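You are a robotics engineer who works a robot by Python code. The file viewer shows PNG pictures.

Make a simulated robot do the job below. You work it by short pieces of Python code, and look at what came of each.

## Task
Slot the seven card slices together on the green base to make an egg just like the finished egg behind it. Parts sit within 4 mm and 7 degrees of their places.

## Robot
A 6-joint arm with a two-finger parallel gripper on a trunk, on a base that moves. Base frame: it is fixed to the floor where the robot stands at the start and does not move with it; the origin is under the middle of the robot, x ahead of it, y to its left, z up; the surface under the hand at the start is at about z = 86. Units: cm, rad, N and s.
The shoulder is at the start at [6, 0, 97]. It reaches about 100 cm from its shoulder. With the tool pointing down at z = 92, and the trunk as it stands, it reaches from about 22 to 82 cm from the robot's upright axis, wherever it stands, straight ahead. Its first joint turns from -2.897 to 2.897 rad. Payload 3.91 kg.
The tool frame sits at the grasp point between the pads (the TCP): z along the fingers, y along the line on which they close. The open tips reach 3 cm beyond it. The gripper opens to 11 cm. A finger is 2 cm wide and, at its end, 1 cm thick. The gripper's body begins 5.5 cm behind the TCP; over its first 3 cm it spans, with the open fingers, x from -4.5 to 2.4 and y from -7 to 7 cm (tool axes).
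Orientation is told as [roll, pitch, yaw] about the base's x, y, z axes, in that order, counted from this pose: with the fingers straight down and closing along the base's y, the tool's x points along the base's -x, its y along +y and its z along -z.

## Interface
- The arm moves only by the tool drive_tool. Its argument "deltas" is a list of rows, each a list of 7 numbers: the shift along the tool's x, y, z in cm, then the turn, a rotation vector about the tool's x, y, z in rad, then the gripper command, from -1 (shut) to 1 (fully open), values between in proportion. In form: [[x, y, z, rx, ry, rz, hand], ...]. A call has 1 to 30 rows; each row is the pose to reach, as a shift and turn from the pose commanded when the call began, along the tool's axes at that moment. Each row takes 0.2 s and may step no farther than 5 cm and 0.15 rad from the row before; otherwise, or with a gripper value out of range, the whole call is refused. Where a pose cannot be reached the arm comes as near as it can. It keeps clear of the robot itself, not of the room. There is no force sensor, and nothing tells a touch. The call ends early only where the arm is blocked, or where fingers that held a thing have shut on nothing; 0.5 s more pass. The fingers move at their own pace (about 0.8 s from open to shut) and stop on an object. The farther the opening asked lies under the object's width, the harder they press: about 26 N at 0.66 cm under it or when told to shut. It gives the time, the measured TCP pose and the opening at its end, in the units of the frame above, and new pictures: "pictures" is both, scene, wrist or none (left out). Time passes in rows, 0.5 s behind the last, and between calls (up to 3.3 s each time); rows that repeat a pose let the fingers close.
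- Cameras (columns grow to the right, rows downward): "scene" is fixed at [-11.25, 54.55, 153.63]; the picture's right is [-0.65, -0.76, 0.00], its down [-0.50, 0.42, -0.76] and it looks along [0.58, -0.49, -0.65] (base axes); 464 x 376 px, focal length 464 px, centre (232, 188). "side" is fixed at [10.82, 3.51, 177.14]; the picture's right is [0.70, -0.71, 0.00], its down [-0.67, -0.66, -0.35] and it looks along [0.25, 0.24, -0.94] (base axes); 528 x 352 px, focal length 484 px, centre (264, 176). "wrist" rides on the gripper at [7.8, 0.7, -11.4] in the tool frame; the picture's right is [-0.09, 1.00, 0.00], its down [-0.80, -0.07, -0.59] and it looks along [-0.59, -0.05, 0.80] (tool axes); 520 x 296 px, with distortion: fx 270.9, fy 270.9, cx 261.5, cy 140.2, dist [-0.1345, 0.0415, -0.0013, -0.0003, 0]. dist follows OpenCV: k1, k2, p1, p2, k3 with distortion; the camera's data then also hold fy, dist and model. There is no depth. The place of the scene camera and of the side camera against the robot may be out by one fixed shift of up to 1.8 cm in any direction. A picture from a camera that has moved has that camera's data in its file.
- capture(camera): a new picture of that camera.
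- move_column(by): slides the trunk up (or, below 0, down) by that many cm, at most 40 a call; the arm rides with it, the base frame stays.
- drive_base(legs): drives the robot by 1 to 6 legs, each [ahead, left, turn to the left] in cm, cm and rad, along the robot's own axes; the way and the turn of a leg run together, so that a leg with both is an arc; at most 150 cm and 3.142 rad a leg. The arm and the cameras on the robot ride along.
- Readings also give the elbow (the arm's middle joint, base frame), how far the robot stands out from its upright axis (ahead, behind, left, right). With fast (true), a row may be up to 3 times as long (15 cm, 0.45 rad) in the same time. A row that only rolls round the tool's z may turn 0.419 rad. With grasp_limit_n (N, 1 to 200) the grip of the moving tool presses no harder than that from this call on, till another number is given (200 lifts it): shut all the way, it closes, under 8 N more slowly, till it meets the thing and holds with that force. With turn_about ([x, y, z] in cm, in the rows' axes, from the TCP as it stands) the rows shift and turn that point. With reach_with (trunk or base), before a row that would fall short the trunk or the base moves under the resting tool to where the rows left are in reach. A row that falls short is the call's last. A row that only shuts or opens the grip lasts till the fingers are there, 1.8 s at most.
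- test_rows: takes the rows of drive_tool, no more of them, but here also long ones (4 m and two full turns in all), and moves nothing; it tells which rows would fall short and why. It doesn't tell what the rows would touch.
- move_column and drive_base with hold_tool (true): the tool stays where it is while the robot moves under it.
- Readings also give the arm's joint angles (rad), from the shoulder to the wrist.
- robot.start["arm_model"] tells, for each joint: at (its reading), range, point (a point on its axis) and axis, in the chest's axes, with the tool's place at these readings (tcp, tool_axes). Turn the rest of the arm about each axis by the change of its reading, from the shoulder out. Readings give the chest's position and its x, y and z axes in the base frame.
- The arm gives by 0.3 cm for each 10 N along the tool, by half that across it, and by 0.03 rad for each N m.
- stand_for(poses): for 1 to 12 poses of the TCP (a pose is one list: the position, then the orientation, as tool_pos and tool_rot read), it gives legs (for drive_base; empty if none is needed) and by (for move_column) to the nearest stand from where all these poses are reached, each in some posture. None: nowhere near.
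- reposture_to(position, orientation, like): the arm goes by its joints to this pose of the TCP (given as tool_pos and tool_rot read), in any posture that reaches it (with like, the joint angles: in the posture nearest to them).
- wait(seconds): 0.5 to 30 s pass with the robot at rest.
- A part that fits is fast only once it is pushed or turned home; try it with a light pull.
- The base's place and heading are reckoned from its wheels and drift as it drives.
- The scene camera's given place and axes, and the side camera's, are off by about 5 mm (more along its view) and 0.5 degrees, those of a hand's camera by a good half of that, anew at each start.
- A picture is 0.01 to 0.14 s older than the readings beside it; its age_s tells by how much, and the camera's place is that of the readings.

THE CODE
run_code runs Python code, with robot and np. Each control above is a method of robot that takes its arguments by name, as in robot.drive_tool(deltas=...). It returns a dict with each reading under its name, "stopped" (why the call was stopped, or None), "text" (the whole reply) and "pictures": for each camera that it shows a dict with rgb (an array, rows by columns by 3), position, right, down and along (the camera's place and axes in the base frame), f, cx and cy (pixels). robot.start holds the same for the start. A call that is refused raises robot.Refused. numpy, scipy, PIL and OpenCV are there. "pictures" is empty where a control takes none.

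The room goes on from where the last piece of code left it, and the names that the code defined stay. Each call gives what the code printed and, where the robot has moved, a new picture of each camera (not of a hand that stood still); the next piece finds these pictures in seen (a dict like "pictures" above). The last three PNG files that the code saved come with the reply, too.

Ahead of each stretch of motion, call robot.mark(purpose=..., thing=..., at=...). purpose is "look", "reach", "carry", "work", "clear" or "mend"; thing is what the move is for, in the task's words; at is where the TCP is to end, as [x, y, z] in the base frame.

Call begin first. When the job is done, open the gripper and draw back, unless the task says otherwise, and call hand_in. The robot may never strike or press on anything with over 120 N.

Request:
begin()

```text
The code runs in /workdir/runs/start0.
t: 0.0
tool_pos: [42.92, -8.14, 119.86]
tool_rot: [0.001, 0.001, 0.0]
finger_gap: 10.99
joint angles: [0.045, 0.138, 0.0, 1.293, 0.0, 1.71, -0.045]
elbow: [6.91, -0.23, 140.55]
trunk travel left (down, up): [-38.5, 15.5]
robot x, y, heading: [-0.58, -0.34, -0.002]
stands out: [47.6, 28.0, 28.0, 28.0]
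chest position: [0.03, -0.04, 96.91]
chest axes: [[1.0, 0.0, -0.0004], [0.0, 1.0, 0.0001], [0.0004, -0.0001, 1.0]]
at 0 s; pictures: scene, wrist, side
```

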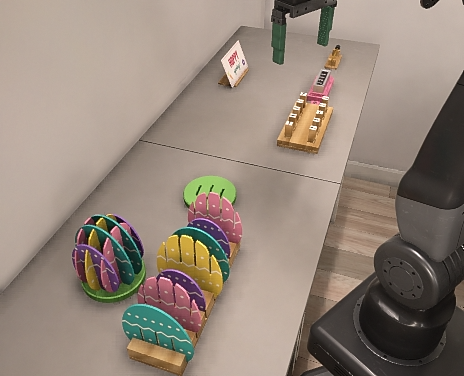

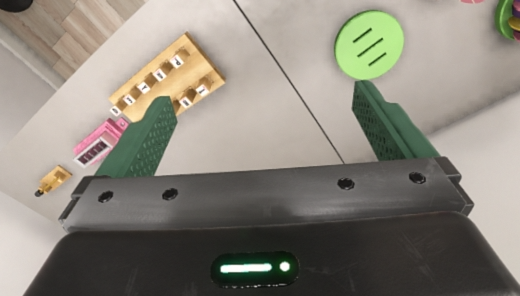

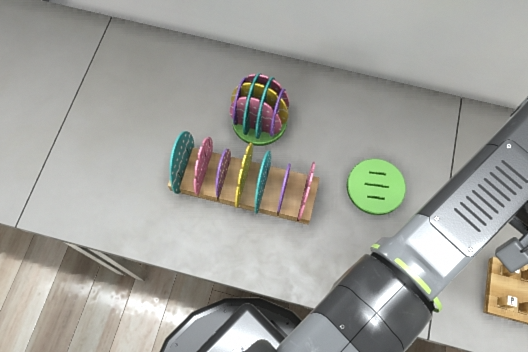

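```python
from PIL import Image
import cv2, json
st=robot.start
print(st.keys())
for k,v in st.items():
    if k not in('pictures',): print(k,':',v)
for c,p in st['pictures'].items():
    print(c,{k:(v if k!='rgb' else v.shape) for k,v in p.items()})
def crop(p,box,s,name):
    im=Image.fromarray(p['rgb'] if isinstance(p,dict) else p).crop(box)
    im=im.resize((int(im.width*s),int(im.height*s)),Image.BICUBIC); im.save(name)
P0=st['pictures']
crop(P0['scene'],(60,165,260,376),5,'a.png')
crop(P0['side'],(155,60,420,235),5,'b.png')
```

```text
dict_keys(['stopped', 'text', 't', 'tool_pos', 'tool_rot', 'finger_gap', 'joint angles', 'elbow', 'trunk travel left (down, up)', 'robot x, y, heading', 'stands out', 'chest position', 'chest axes', 'pictures', 'arm_model'])
stopped : None
text : t: 0.0
tool_pos: [42.92, -8.14, 119.86]
tool_rot: [0.001, 0.001, 0.0]
finger_gap: 10.99
joint angles: [0.045, 0.138, 0.0, 1.293, 0.0, 1.71, -0.045]
elbow: [6.91, -0.23, 140.55]
trunk travel left (down, up): [-38.5, 15.5]
robot x, y, heading: [-0.58, -0.34, -0.002]
stands out: [47.6, 28.0, 28.0, 28.0]
chest position: [0.03, -0.04, 96.91]
chest axes: [[1.0, 0.0, -0.0004], [0.0, 1.0, 0.0001], [0.0004, -0.0001, 1.0]]
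t : 0.0
tool_pos : [42.92, -8.14, 119.86]
tool_rot : [0.001, 0.001, 0.0]
finger_gap : 10.99
joint angles : [0.045, 0.138, 0.0, 1.293, 0.0, 1.71, -0.045]
elbow : [6.91, -0.23, 140.55]
trunk travel left (down, up) : [-38.5, 15.5]
robot x, y, heading : [-0.58, -0.34, -0.002]
stands out : [47.6, 28.0, 28.0, 28.0]
chest position : [0.03, -0.04, 96.91]
chest axes : [[1.0, 0.0, -0.0004], [0.0, 1.0, 0.0001], [0.0004, -0.0001, 1.0]]
arm_model : {'at': [0.04538, 0.13875, 0.0, 1.29277, -0.00017, 1.71007, -0.04538], 'range': [[-2.86234, 2.86234], [-1.46608, 2.05949], [0.0, 0.0], [0.03491, 2.6529], [-2.86234, 2.86234], [-2.00713, 2.00713], [-3.00197, 3.00197]], 'point': [[5.97, 0.01, -17.99], [5.96, 0.01, 0.01], [7.74, -0.07, 12.79], [6.94, -0.03, 43.29], [19.03, -0.58, 39.95], [42.95, -8.18, 43.36], [42.96, -8.18, 36.36]], 'axis': [[0.0004, -0.0001, -1.0], [0.0454, 0.999, -0.0001], [0.0, 0.0, 0.0], [0.0454, 0.999, -0.0001], [0.9892, -0.0449, 0.1393], [0.0454, 0.999, -0.0002], [0.0004, -0.0002, -1.0]], 'slides': [False, False, False, False, False, False, False], 'tcp': [42.96, -8.19, 22.86], 'tool_axes': [[-1.0, 0.0, -0.0004], [0.0, 1.0, -0.0002], [0.0004, -0.0002, -1.0]]}
scene {'position': array([-11.25,  54.55, 153.63]), 'right': array([-0.6457, -0.7636,  0.    ]), 'down': array([-0.4992,  0.422 , -0.7568]), 'along': array([ 0.5779, -0.4886, -0.6537]), 'f': 463.5, 'cx': 232.0, 'cy': 188.0, 'age_s': 0.087, 'rgb': (376, 464, 3)}
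wrist {'position': array([ 35.22,  -7.53, 131.25]), 'right': array([ 8.650e-02,  9.962e-01, -5.000e-04]), 'down': array([ 0.8008, -0.0692,  0.595 ]), 'along': array([ 0.5927, -0.0519, -0.8037]), 'f': 270.9, 'cx': 261.5, 'cy': 140.2, 'fy': 270.9, 'dist': array([-0.1345,  0.0415, -0.0013, -0.0003,  0.    ]), 'model': 'radial', 'age_s': 0.08, 'rgb': (296, 520, 3)}
side {'position': array([ 10.82,   3.51, 177.14]), 'right': array([ 0.6999, -0.7142,  0.    ]), 'down': array([-0.67  , -0.6566, -0.3465]), 'along': array([ 0.2475,  0.2425, -0.938 ]), 'f': 483.6, 'cx': 264.0, 'cy': 176.0, 'age_s': 0.109, 'rgb': (352, 528, 3)}
at 0 s; pictures: a.png, b.png
```

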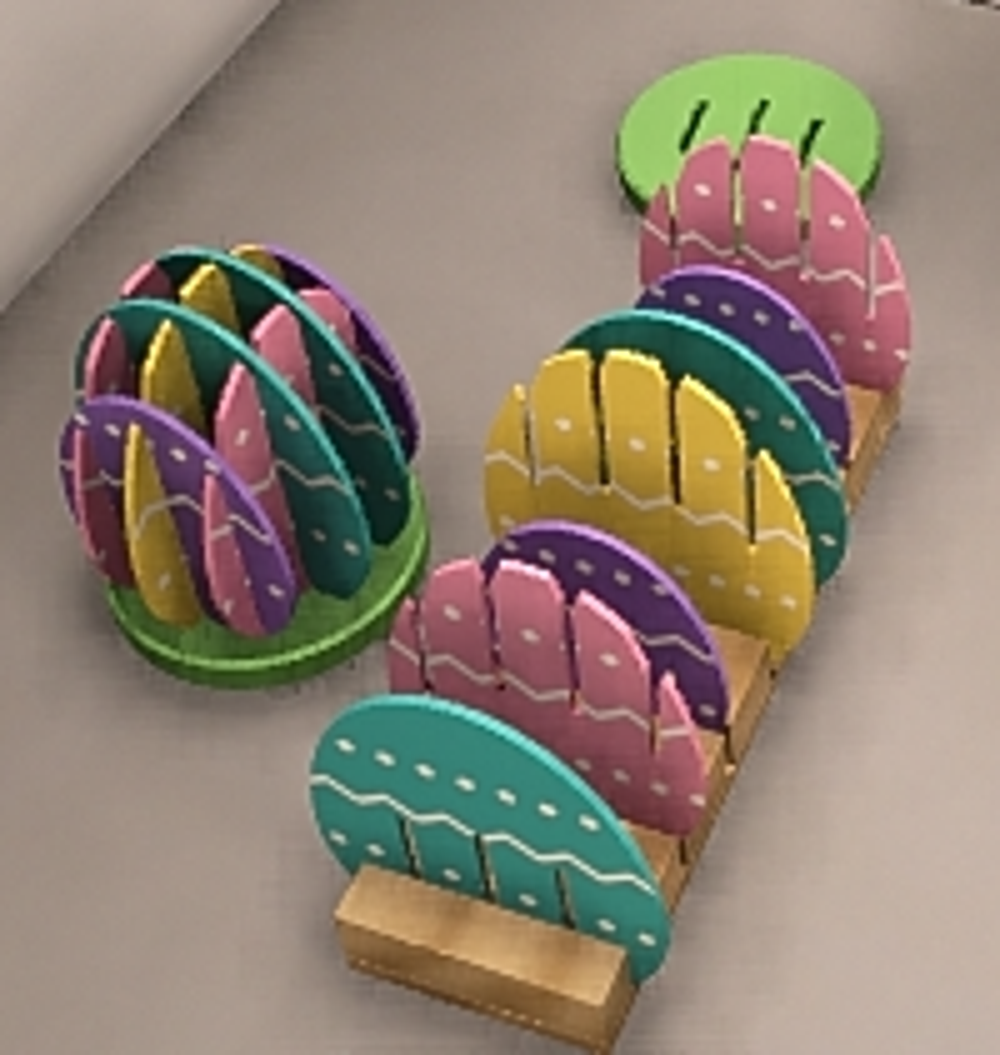

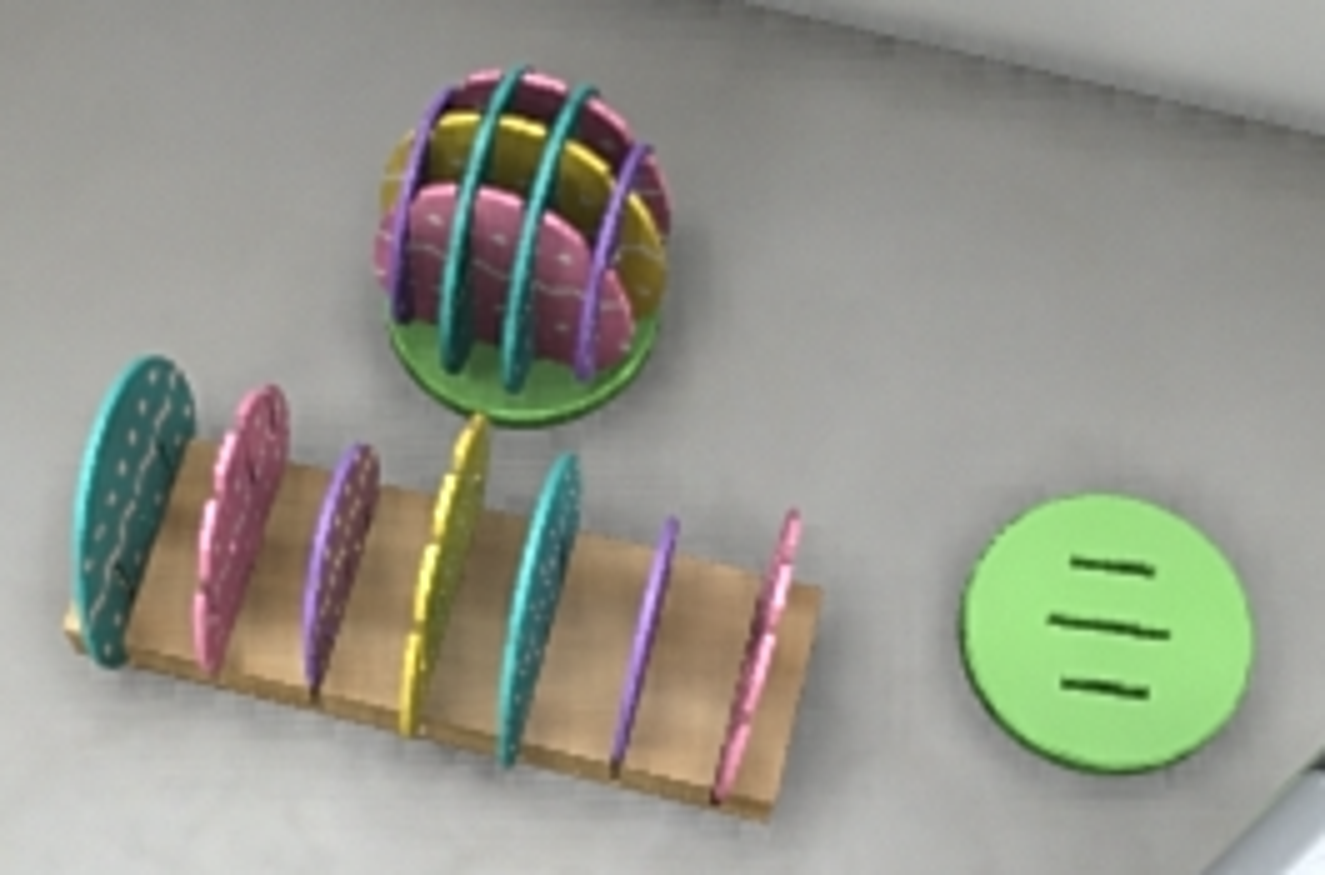

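```python
import time
def cap(c,n=8):
    ps=[robot.capture(camera=c) for _ in range(n)]
    p=dict(ps[0]['pictures'][c])
    a=np.stack([q['pictures'][c]['rgb'].astype(float) for q in ps])
    p['f32']=a.mean(0); p['rgb']=np.clip(a.mean(0)+.5,0,255).astype(np.uint8); p['sd']=a.std(0).mean(); p['t']=ps[-1].get('t')
    return p
r=robot.capture(camera='side'); print({k:v for k,v in r.items() if k!='pictures'})
A0={c:cap(c) for c in ['scene','side','wrist']}
for c in A0: print(c,A0[c]['sd'],A0[c]['t'])
def ray(p,u,v):
    x=(u-p['cx'])/p['f']; y=(v-p['cy'])/p.get('fy',p['f'])
    if 'dist' in p:
        K=np.array([[p['f'],0,p['cx']],[0,p['fy'],p['cy']],[0,0,1]])
        x,y=cv2.undistortPointsIter(np.array([[[u,v]]],float),K,np.array(p['dist']),None,None,(3,50,1e-9))[0,0]
    d=x*p['right']+y*p['down']+p['along']; return d/np.linalg.norm(d)
def onz(p,u,v,z):
    d=ray(p,u,v); return p['position']+d*(z-p['position'][2])/d[2]
def proj(p,X):
    X=np.asarray(X,float); d=X-p['position']
    x=d@p['right']/(d@p['along']); y=d@p['down']/(d@p['along'])
    if 'dist' in p:
        k1,k2,p1,p2,k3=p['dist']; r2=x*x+y*y; s=1+k1*r2+k2*r2**2+k3*r2**3
        x,y=x*s+2*p1*x*y+p2*(r2+2*x*x), y*s+p1*(r2+2*y*y)+2*p2*x*y
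    return np.stack([p['cx']+p['f']*x,p['cy']+p.get('fy',p['f'])*y],-1)
def tri(obs):
    A=np.zeros((3,3));b=np.zeros(3)
    for p,u,v in obs:
        d=ray(p,u,v);M=np.eye(3)-np.outer(d,d);A+=M;b+=M@p['position']
    X=np.linalg.solve(A,b); return X,[np.round(proj(p,X)-[u,v],1) for p,u,v in obs]
np.set_printoptions(precision=3,suppress=True)
print(tri([(A0['side'],376.5,185.3),(A0['wrist'],369.5,47.5)]))
print(tri([(A0['side'],376.5,185.3),(A0['wrist'],369.5,47.5),(A0['scene'],210,192)]))
crop(A0['wrist'],(320,0,520,110),6,'a.png')
crop(A0['scene'],(60,200,160,315),10,'b.png')
crop(A0['side'],(215,62,305,152),11,'c.png')
```

```text
{'stopped': None, 'text': 'taken', 'taken': ''}
scene 0.6986149704229438 None
side 0.7611560664789537 None
wrist 3.981626603545795 None
(array([50.428,  9.917, 84.574]), [array([ 1.5, -2.8]), array([-0.9, -3.5])])
(array([49.605,  9.375, 86.913]), [array([ 3.6, -2.1]), array([ 1.1, -4. ]), array([-0.1,  0.8])])
at 0 s; pictures: a.png, b.png, c.png
```

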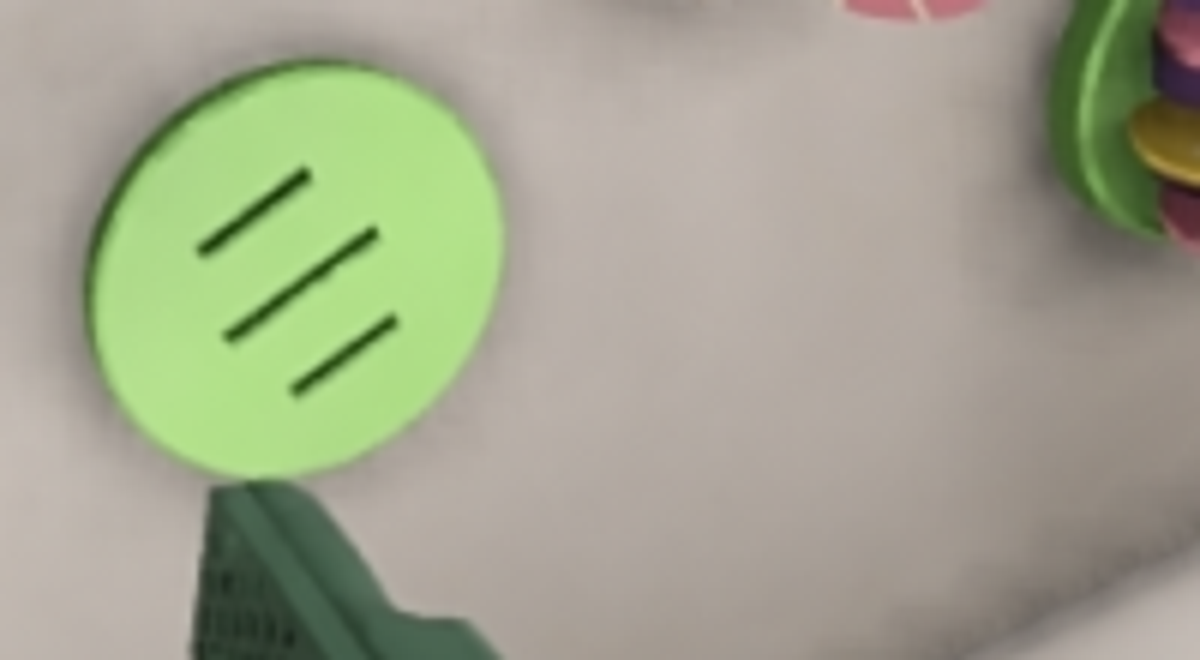

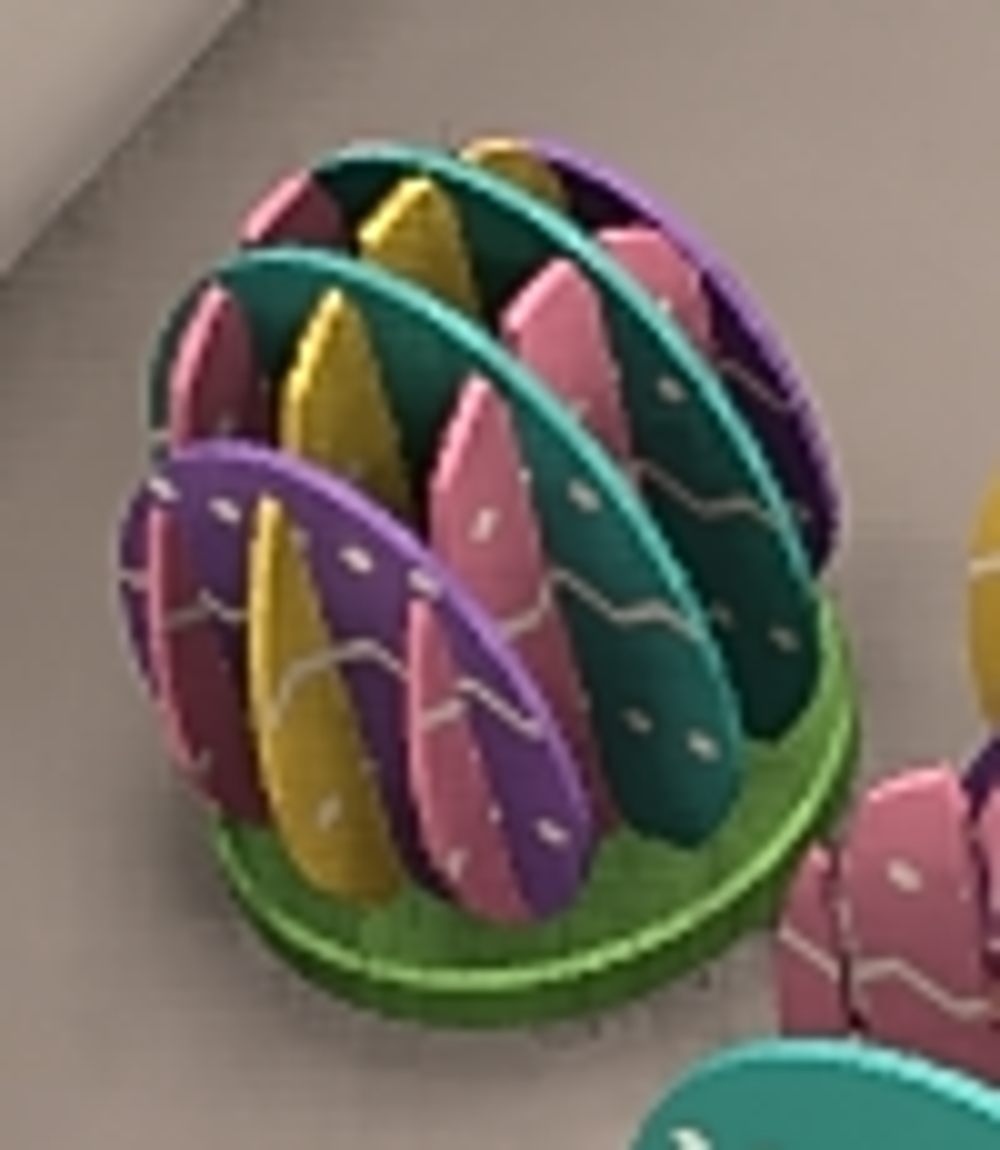

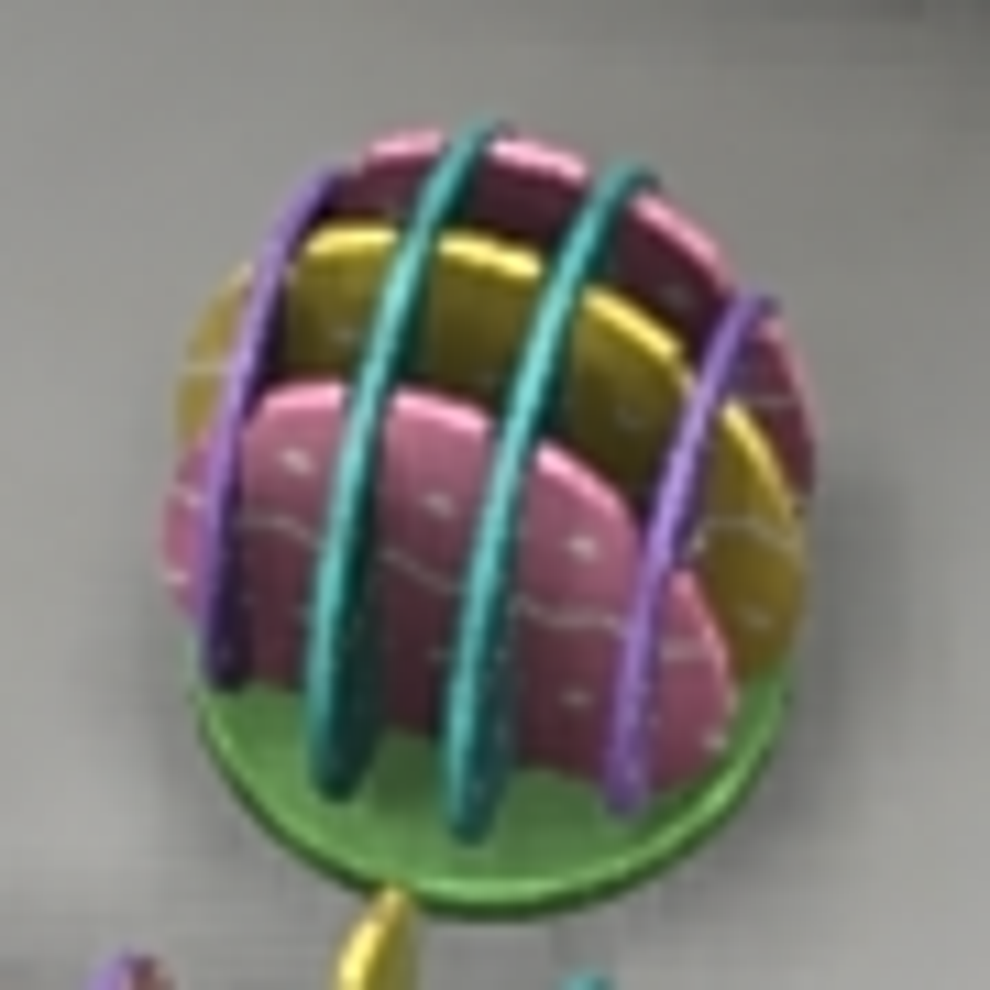

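```python
def zoom(p,box,s,name,pts=None,grid=10,lines=None,interp=Image.BICUBIC):
    from PIL import ImageDraw
    a=p['rgb'] if isinstance(p,dict) else p
    im=Image.fromarray(a).crop(box); im=im.resize((int(im.width*s),int(im.height*s)),interp)
    d=ImageDraw.Draw(im)
    T=lambda u,v:((u-box[0]+.5)*s,(v-box[1]+.5)*s)
    if grid:
        for u in range((box[0]//grid+1)*grid,box[2],grid):
            x,_=T(u,0); d.line([x,0,x,8],fill='red'); d.text((x+2,8),str(u),fill='red')
        for v in range((box[1]//grid+1)*grid,box[3],grid):
            _,y=T(0,v); d.line([0,y,8,y],fill='red'); d.text((10,y-5),str(v),fill='red')
    if pts is not None:
        for u,v in np.reshape(pts,(-1,2)):
            x,y=T(u,v); d.ellipse([x-1.5,y-1.5,x+1.5,y+1.5],fill='red')
    if lines is not None:
        for L in lines: d.line([T(*q) for q in L],fill='blue',width=1)
    if name: im.save(name)
    return im
w=A0['wrist']; s=A0['side']; sc=A0['scene']
W=lambda x,y:(320+x/6-.5,y/6-.5)
wp=[W(200,252),W(309,173),W(226,340),W(378,232),W(293,393),W(397,319)]
S=lambda x,y:(155+x/5-.5,60+y/5-.5)
sp=[S(1149,694),S(1061,684),S(1169,634),S(1048,620),S(1154,571),S(1071,561)]
for z in (87,87.5):
    print(z)
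    for a,b in zip(wp,sp): print(onz(w,*a,z),onz(s,*b,z))
zoom(sc,(110,170,255,376),6,'a.png')
zoom(s,(160,120,330,230),8,'b.png')
zoom(w,(0,0,520,296),2.5,'c.png',grid=20)
```

```text
87
[49.078  6.296 87.   ] [47.738  6.775 87.   ]
[47.082  9.106 87.   ] [45.645  9.497 87.   ]
[51.638  7.272 87.   ] [50.211  7.795 87.   ]
[48.782 11.258 87.   ] [47.319 11.583 87.   ]
[53.343  9.418 87.   ] [51.853  9.91  87.   ]
[51.294 12.186 87.   ] [49.867 12.545 87.   ]
87.5
[48.921  6.14  87.5  ] [47.533  6.757 87.5  ]
[46.948  8.918 87.5  ] [45.452  9.464 87.5  ]
[51.452  7.105 87.5  ] [49.992  7.772 87.5  ]
[48.629 11.046 87.5  ] [47.116 11.538 87.5  ]
[53.139  9.227 87.5  ] [51.625  9.875 87.5  ]
[51.113 11.963 87.5  ] [49.65  12.495 87.5  ]
at 0 s; pictures: a.png, b.png, c.png
```

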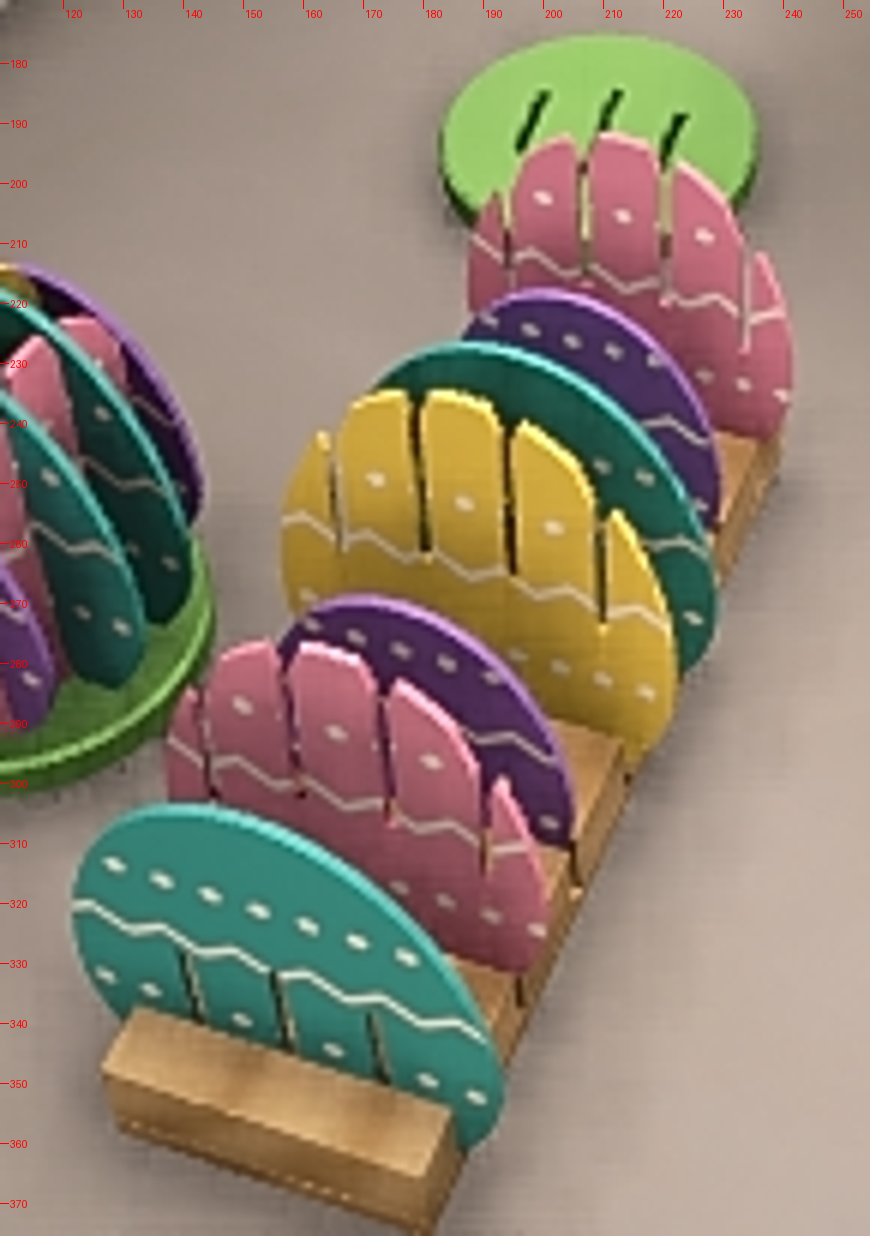

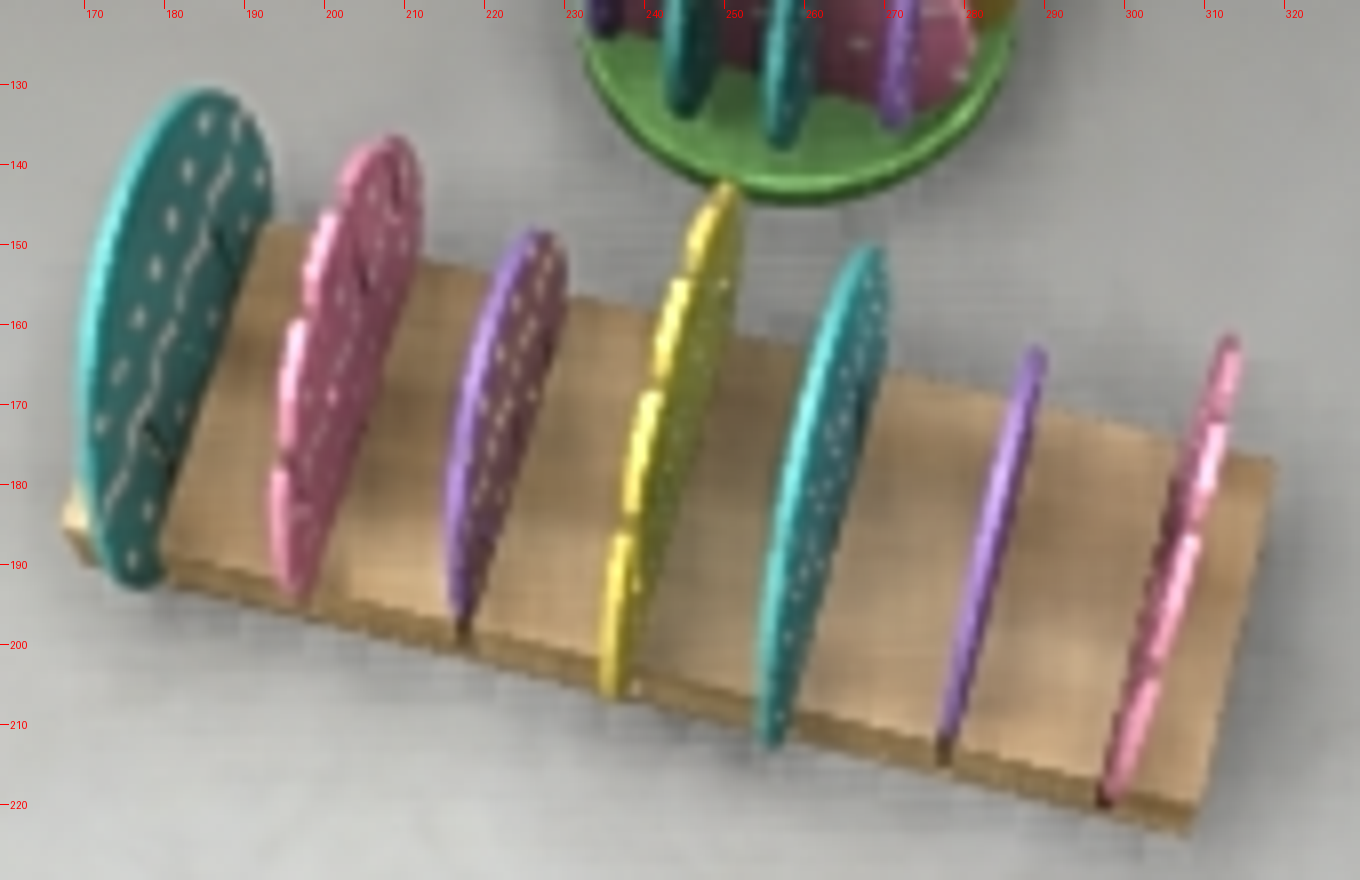

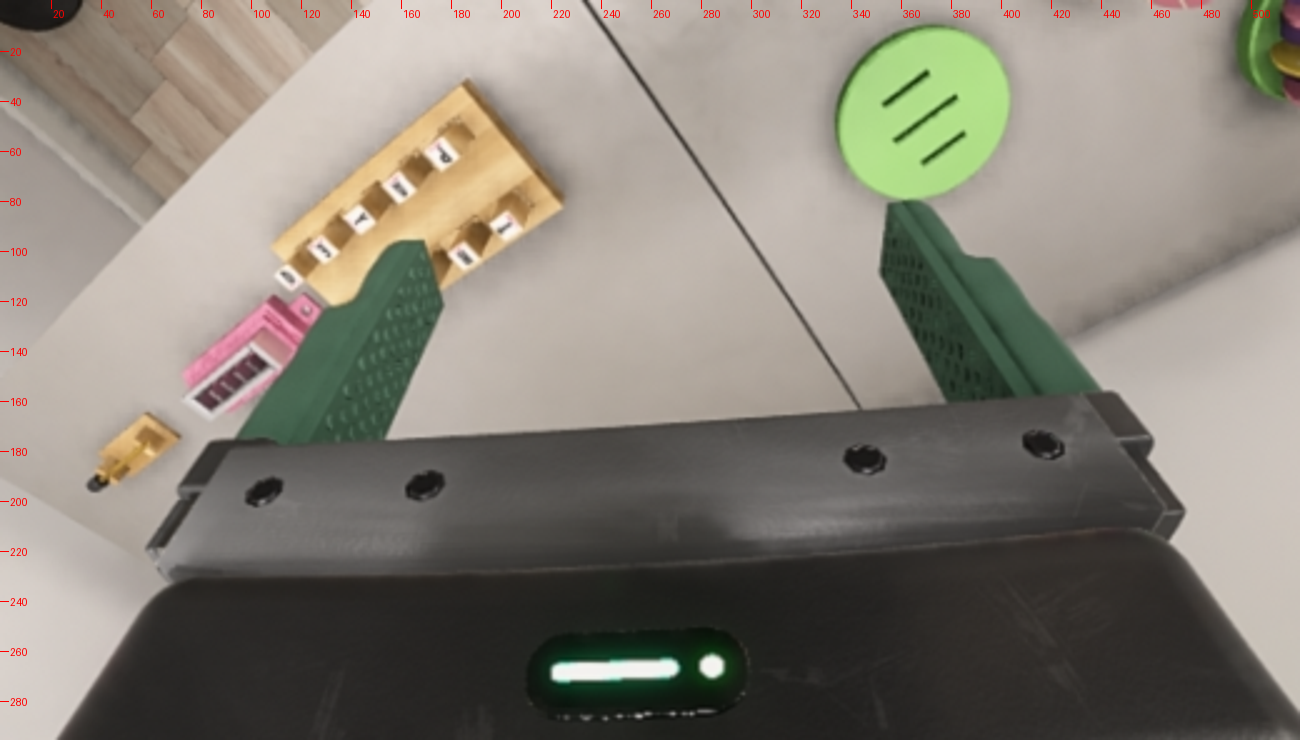

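```python
from scipy.spatial.transform import Rotation as Rot
from scipy.optimize import least_squares
R0=np.diag([-1.,1,-1])
def Rt(rpy): return Rot.from_euler('xyz',rpy).as_matrix()@R0
def rpy_of(R): return Rot.from_matrix(R@R0).as_euler('xyz')
tp=np.array(st['tool_pos']); tR=Rt(st['tool_rot'])
tips=np.array([[x,y,3] for y in(-6.5,-5.5,5.5,6.5) for x in(-1,1)])
X=tp+tips@tR.T
zoom(sc,(260,0,350,80),12,'a.png',pts=proj(sc,X))
zoom(w,(100,65,440,190),4,'b.png',pts=proj(w,X))
print(tR.T@(w['position']-tp), tR.T@w['right'],tR.T@w['down'],tR.T@w['along'])
zoom(sc,(262,80,350,165),10,'c.png')
```

```text
[  7.711   0.621 -11.382] [-0.087  0.996  0.001] [-0.8   -0.069 -0.596] [-0.594 -0.053  0.803]
at 0 s; pictures: a.png, b.png, c.png
```

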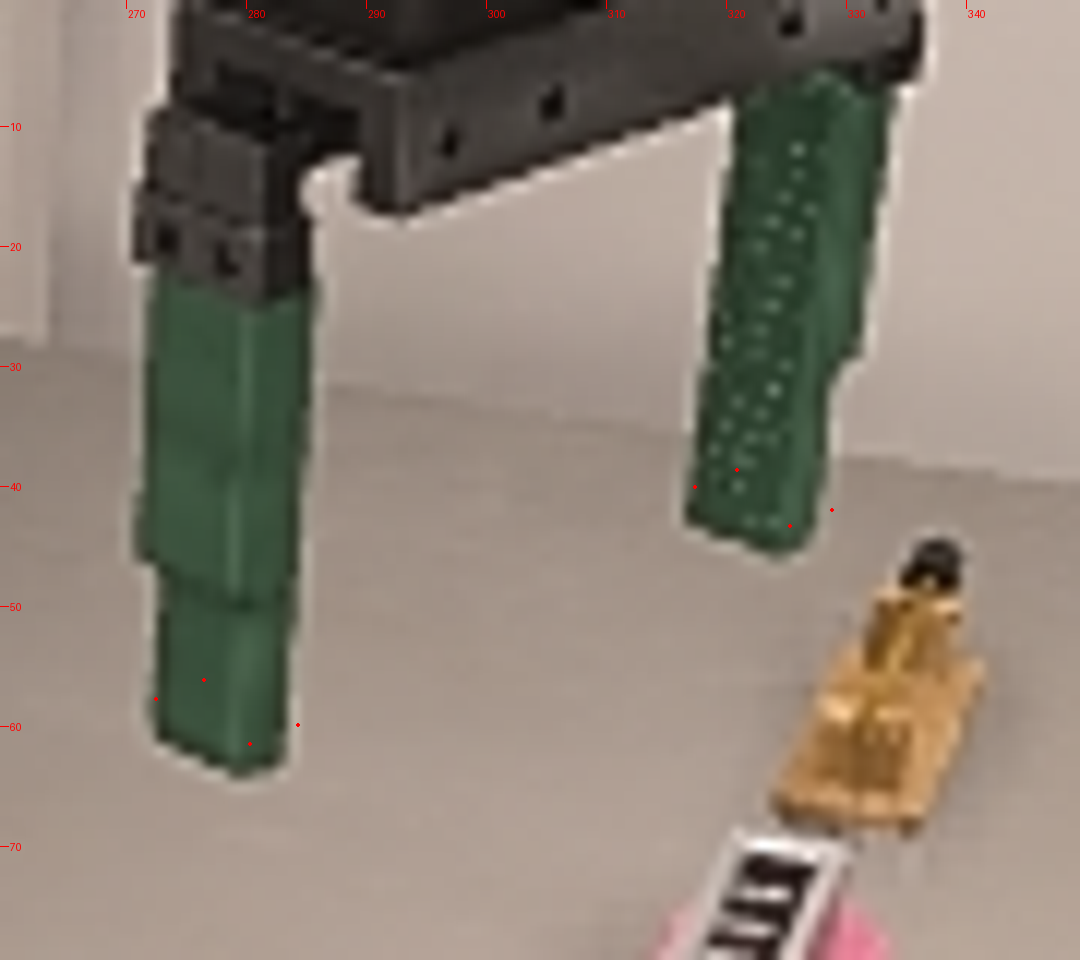

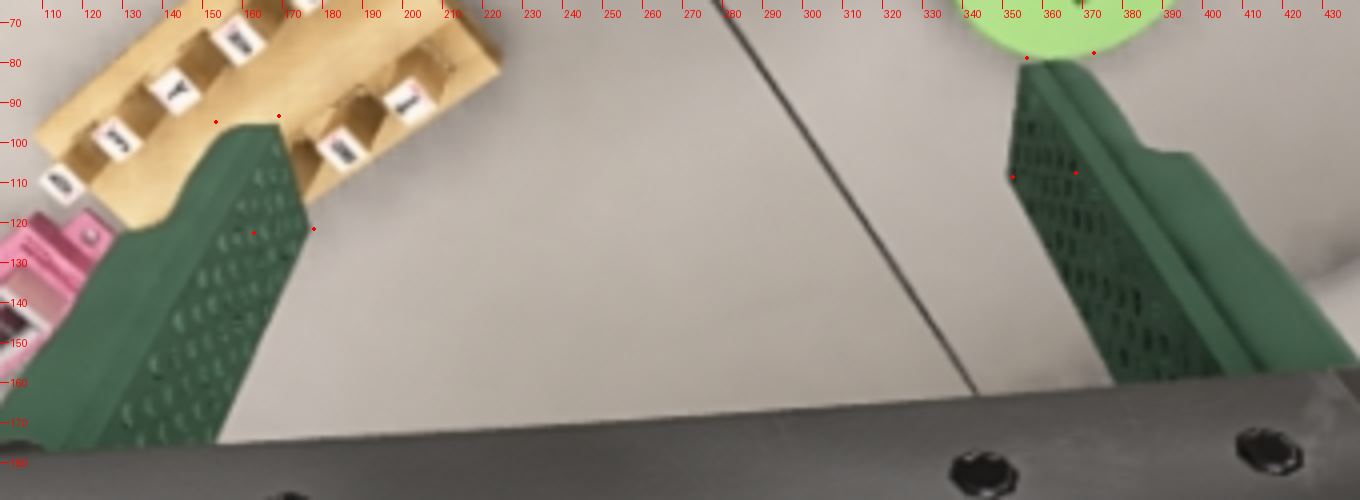

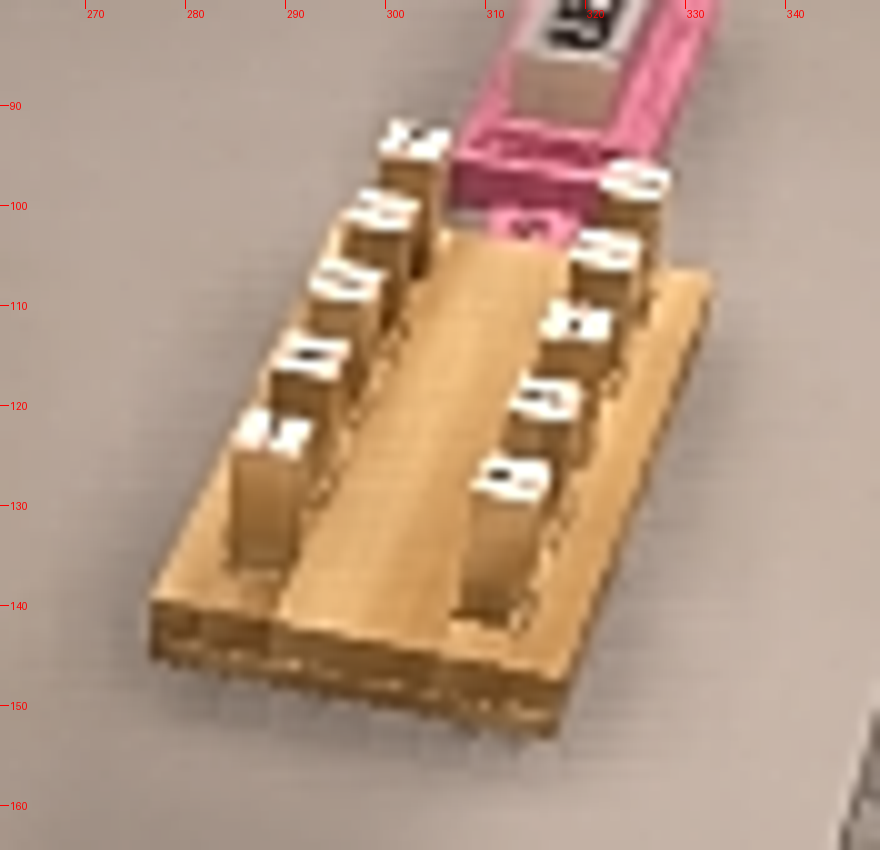

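```python
def adj(p,x):
    q=dict(p); Rm=Rot.from_rotvec(x[3:6]).as_matrix()
    q['position']=p['position']+x[:3]
    for k in('right','down','along'): q[k]=Rm@p[k]
    return q
C=lambda x,y:(110+x/6-.5,170+y/6-.5)
S2=lambda x,y:(160+x/8-.5,120+y/8-.5)
pts={
 's0':{'w':wp[0],'s':sp[0],'c':C(683,115)},
 's1':{'w':wp[1],'s':sp[1]},
 's2':{'w':wp[2],'s':sp[2],'c':C(618,91)},
 's3':{'w':wp[3],'s':sp[3]},
 's4':{'w':wp[4],'s':sp[4],'c':C(545,91)},
 's5':{'w':wp[5],'s':sp[5],'c':C(520,151)},
 'b1':{'w':(224.5,81.5),'c':(276.2,139.3)},
 'b2':{'w':(185.5,33.3),'c':(318.3,147.3)},
 'b3':{'w':(108,98),'c':(332.8,106.5)},
 'r1':{'s':S2(1198,812),'c':C(783,440)},
 'r2':{'s':S2(62,522),'c':C(425,1175)},
 'ty':{'s':S2(641,452),'c':C(459,394)},
 'tp1':{'s':S2(1181,588),'c':C(625,135)},
 'tp2':{'s':S2(290,382),'c':C(332,648)},
}
fing=[([-1,6.4,3],(272.3,61)),([1,6.4,3],(280,64.3)),([1,5.5,3],(283.3,62.8)),([-1,-5.5,3],(316.4,43)),([1,-5.5,3],(324.5,45.8))]
cams={'w':w,'s':s,'c':sc}; names=list(pts)
def res(x):
    cc={k:adj(cams[k],x[6*i:6*i+6]) for i,k in enumerate('wsc')}
    r=[x[0:3]/.1,x[3:6]/.003,x[6:9]/1,x[9:12]/.006,x[12:15]/1,x[15:18]/.006]
    for i,n in enumerate(names):
        for k,uv in pts[n].items(): r.append((proj(cc[k],x[18+3*i:21+3*i])-uv)/.5)
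    for t,uv in fing: r.append((proj(cc['c'],tp+tR@t)-uv)/.6)
    return np.concatenate(r)
x0=np.concatenate([np.zeros(18)]+[tri([(cams[k],*uv) for k,uv in pts[n].items()])[0] for n in names])
o=least_squares(res,x0); print(o.cost); print(o.x[:18].reshape(3,6))
for i,n in enumerate(names): print(n,o.x[18+3*i:21+3*i])
sA=adj(s,o.x[6:12]); cA=adj(sc,o.x[12:18]); xs0=o.x[6:12].copy(); xc0=o.x[12:18].copy()
zr=o.x[18+3*names.index('r2')+2]
for n,uv in dict(c1=S2(1198,812),c2=S2(62,522),c3=S2(1277,460),sl0=S2(1103,795),sl1=S2(944,745),sl4=S2(463,625)).items(): print(n,onz(sA,*uv,zr))
for n,uv in dict(c2=C(425,1175),c4=C(102,1068),e1=C(449,1108),e2=C(134,1009)).items(): print(n,onz(cA,*uv,zr))
```

```text
309.65688855135085
[[ 0.224  0.169  0.129  0.008 -0.011  0.003]
 [ 4.083  2.878  7.919 -0.032  0.045 -0.013]
 [ 0.381 -2.229 -1.873  0.008 -0.033 -0.001]]
s0 [49.199  6.301 89.024]
s1 [47.375  9.208 88.546]
s2 [51.674  7.267 89.11 ]
s3 [49.084 11.364 88.473]
s4 [53.285  9.344 89.234]
s5 [51.285 12.024 89.214]
b1 [ 54.345 -14.782  89.327]
b2 [ 45.648 -19.575  89.304]
b3 [ 55.035 -36.109  89.746]
r1 [35.014 14.094 89.064]
r2 [19.66  38.088 94.488]
ty [ 30.071  27.683 103.807]
tp1 [ 36.536  17.287 101.959]
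tp2 [ 25.776  34.402 103.738]
c1 [34.095 13.812 94.488]
c2 [20.355 38.724 94.488]
c3 [41.934 18.284 94.488]
sl0 [32.843 15.728 94.488]
sl1 [31.121 19.31  94.488]
sl4 [25.274 29.775 94.488]
c2 [19.283 37.861 94.488]
c4 [26.338 41.94  94.488]
e1 [20.256 36.508 94.488]
e2 [27.185 40.589 94.488]
at 0 s; pictures: none, as the robot has not moved
```

```python
o=least_squares(res,x0,loss='cauchy',f_scale=2); print(o.cost); print(o.x[:18].reshape(3,6))
cc={k:adj(cams[k],o.x[6*i:6*i+6]) for i,k in enumerate('wsc')}
for i,n in enumerate(names): print(n,o.x[18+3*i:21+3*i],{k:np.round(proj(cc[k],o.x[18+3*i:21+3*i])-uv,1) for k,uv in pts[n].items()})
for t,uv in fing: print(proj(cc['c'],tp+tR@t)-uv)
sA=cc['s']; cA=cc['c']; xs0=o.x[6:12].copy(); xc0=o.x[12:18].copy()
zr=o.x[18+3*names.index('r2')+2]
for n,uv in dict(c1=S2(1198,812),c2=S2(62,522),c3=S2(1277,460),sl0=S2(1103,795),sl1=S2(944,745),sl4=S2(463,625)).items(): print(n,onz(sA,*uv,zr))
for n,uv in dict(c2=C(425,1175),c4=C(102,1068),e1=C(449,1108),e2=C(134,1009)).items(): print(n,onz(cA,*uv,zr))
```

```text
43.542669045410015
[[-0.011 -0.004  0.017 -0.    -0.     0.001]
 [ 0.485 -0.591  1.926 -0.002 -0.002 -0.001]
 [ 0.737 -0.316  0.155  0.001 -0.002 -0.006]]
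s0 [48.83   6.043 87.761] {'w': array([-0.1,  0.1]), 's': array([-0.3, -0. ]), 'c': array([ 0. , -0.1])}
s1 [46.803  8.79  87.793] {'w': array([-0.1, -0.3]), 's': array([ 0.1, -0.4])}
s2 [51.345  7.029 87.787] {'w': array([0. , 0.1]), 's': array([-0. ,  0.1]), 'c': array([0.1, 0. ])}
s3 [48.457 10.884 87.856] {'w': array([-0.1, -0.2]), 's': array([ 0.1, -0.3])}
s4 [52.987  9.132 87.866] {'w': array([0.2, 0.1]), 's': array([0.1, 0.1]), 'c': array([0.1, 0.1])}
s5 [50.965 11.823 87.871] {'w': array([0.1, 0.1]), 's': array([0. , 0.1]), 'c': array([0.1, 0.1])}
b1 [ 54.017 -15.517  88.2  ] {'w': array([0.2, 0.3]), 'c': array([0.9, 0.2])}
b2 [ 45.119 -20.329  88.461] {'w': array([-0.2, -0.2]), 'c': array([-0.8, -0.1])}
b3 [ 54.713 -37.347  88.728] {'w': array([0.1, 0. ]), 'c': array([0.1, 0. ])}
r1 [35.074 13.465 87.105] {'s': array([-0.1,  0.8]), 'c': array([-0.6, -0.2])}
r2 [20.409 37.784 90.324] {'s': array([-0.,  0.]), 'c': array([-0., -0.])}
ty [ 31.138  27.892 102.276] {'s': array([  0. , -18.2]), 'c': array([0., 0.])}
tp1 [ 37.225  17.617 101.094] {'s': array([  0. , -17.2]), 'c': array([0.1, 0. ])}
tp2 [ 27.034  34.654 101.584] {'s': array([  0. , -17.5]), 'c': array([0., 0.])}
[-0.28  -0.363]
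[-0.047  0.141]
[0.245 0.152]
[ 0.128 -0.341]
[0.017 0.172]
c1 [34.379 13.186 90.324]
c2 [20.42  37.79  90.324]
c3 [42.268 17.804 90.324]
sl0 [33.11  15.074 90.324]
sl1 [31.36  18.613 90.324]
sl4 [25.42  28.945 90.324]
c2 [20.404 37.784 90.324]
c4 [27.972 42.247 90.324]
e1 [21.447 36.306 90.324]
e2 [28.874 40.776 90.324]
at 0 s; pictures: none, as the robot has not moved
```

```python
pts['ty']['s']=S2(670,330); pts['tp1']['s']=S2(1209,470); pts['tp2']['s']=S2(319,260); del pts['r1']
names=list(pts)
x0=np.concatenate([np.zeros(18)]+[tri([(cams[k],*uv) for k,uv in pts[n].items()])[0] for n in names])
o=least_squares(res,x0,loss='cauchy',f_scale=2); print(o.cost); print(o.x[:18].reshape(3,6))
cc={k:adj(cams[k],o.x[6*i:6*i+6]) for i,k in enumerate('wsc')}
for i,n in enumerate(names): print(n,o.x[18+3*i:21+3*i],{k:np.round(proj(cc[k],o.x[18+3*i:21+3*i])-uv,1) for k,uv in pts[n].items()})
sA=cc['s']; cA=cc['c']; xs0=o.x[6:12].copy(); xc0=o.x[12:18].copy()
from scipy.ndimage import map_coordinates
def samp(p,uv,order=3):
    a=p.get('f32',p['rgb']).astype(float)
    return np.stack([map_coordinates(a[...,k],[uv[...,1],uv[...,0]],order=order,mode='constant') for k in range(3)],-1)
def rect(p,O,ex,ey,xr,yr,ppc=60,name=None,lines=None):
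    from PIL import ImageDraw
    xs=np.arange(xr[0],xr[1],1/ppc); ys=np.arange(yr[1],yr[0],-1/ppc)
    X=np.asarray(O)+xs[None,:,None]*np.asarray(ex)+ys[:,None,None]*np.asarray(ey)
    im=Image.fromarray(np.clip(samp(p,proj(p,X)),0,255).astype(np.uint8)); d=ImageDraw.Draw(im)
    T=lambda x,y:((x-xr[0])*ppc,(yr[1]-y)*ppc)
    for x in range(int(np.ceil(xr[0])),int(np.floor(xr[1]))+1):
        d.text((T(x,0)[0]+2,0),str(x),fill='red')
        for y in range(int(np.ceil(yr[0])),int(np.floor(yr[1]))+1):
            a,b=T(x,y); d.line([a-2,b,a+2,b],fill='red'); d.line([a,b-2,a,b+2],fill='red')
    for y in range(int(np.ceil(yr[0])),int(np.floor(yr[1]))+1): d.text((0,T(0,y)[1]),str(y),fill='red')
    if lines is not None:
        for L in lines: d.line([T(*q) for q in L],fill='blue',width=1)
    if name: im.save(name)
    return im
def hcat(ims,name):
    H=max(i.height for i in ims); im=Image.new('RGB',(sum(i.width for i in ims),H)); x=0
    for i in ims: im.paste(i,(x,0)); x+=i.width
    if name: im.save(name)
    return im
def ed(a): return np.array([np.cos(a),np.sin(a),0])
ez=np.array([0,0,1.])
G={n:o.x[18+3*i:21+3*i] for i,n in enumerate(names)}
ar=np.radians(30.5)
ims=[rect(cA,G[n]*[1,1,0],-ed(ar),ez,(-6.5,6.5),(87,103),45) for n in('tp1','ty','tp2')]
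hcat(ims,'a.png')
d=(G['tp2']-G['tp1'])/5*[1,1,0]; print(d,np.linalg.norm(d),np.degrees(np.arctan2(d[1],d[0])))
ims=[rect(cA,G['tp1']*[1,1,0]+k*d,-ed(ar),ez,(-6.5,6.5),(87,103),45) for k in(1,4,6)]
hcat(ims,'b.png')
```

```text
10.52871604710328
[[ 0.014  0.011  0.027  0.    -0.001  0.001]
 [ 1.014 -0.3    2.131 -0.004  0.003 -0.001]
 [ 0.431 -0.307  0.115  0.001 -0.005 -0.005]]
s0 [48.923  6.108 87.737] {'w': array([-0.1,  0.1]), 's': array([-0.3,  0.1]), 'c': array([-0.2, -0.2])}
s1 [46.906  8.864 87.768] {'w': array([-0.1, -0.2]), 's': array([ 0.1, -0.2])}
s2 [51.44   7.095 87.765] {'w': array([0.1, 0.1]), 's': array([-0. ,  0.2]), 'c': array([-0.1, -0. ])}
s3 [48.562 10.963 87.829] {'w': array([-0. , -0.1]), 's': array([ 0.1, -0.2])}
s4 [53.082  9.199 87.846] {'w': array([0.2, 0.1]), 's': array([0.1, 0.2]), 'c': array([-0. ,  0.1])}
s5 [51.059 11.893 87.847] {'w': array([0.1, 0.1]), 's': array([0. , 0.2]), 'c': array([-0.1, -0. ])}
b1 [ 54.103 -15.478  88.191] {'w': array([0.2, 0.3]), 'c': array([0.8, 0.2])}
b2 [ 45.199 -20.297  88.433] {'w': array([-0.2, -0.2]), 'c': array([-0.8, -0.1])}
b3 [ 54.777 -37.288  88.756] {'w': array([0.1, 0.1]), 'c': array([0.2, 0. ])}
r2 [20.436 37.86  90.186] {'s': array([-0.1,  0.9]), 'c': array([-0.4, -0.2])}
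ty [ 31.674  27.521 101.447] {'s': array([ 0.1, -0.5]), 'c': array([0.4, 0.2])}
tp1 [ 37.788  17.17  100.375] {'s': array([ 0. , -0.3]), 'c': array([0.3, 0.1])}
tp2 [ 27.569  34.401 100.701] {'s': array([ 0. , -0.1]), 'c': array([0.1, 0. ])}
[-2.044  3.446  0.   ] 4.0067025250235195 120.66933845121926
at 0 s; pictures: a.png, b.png
```

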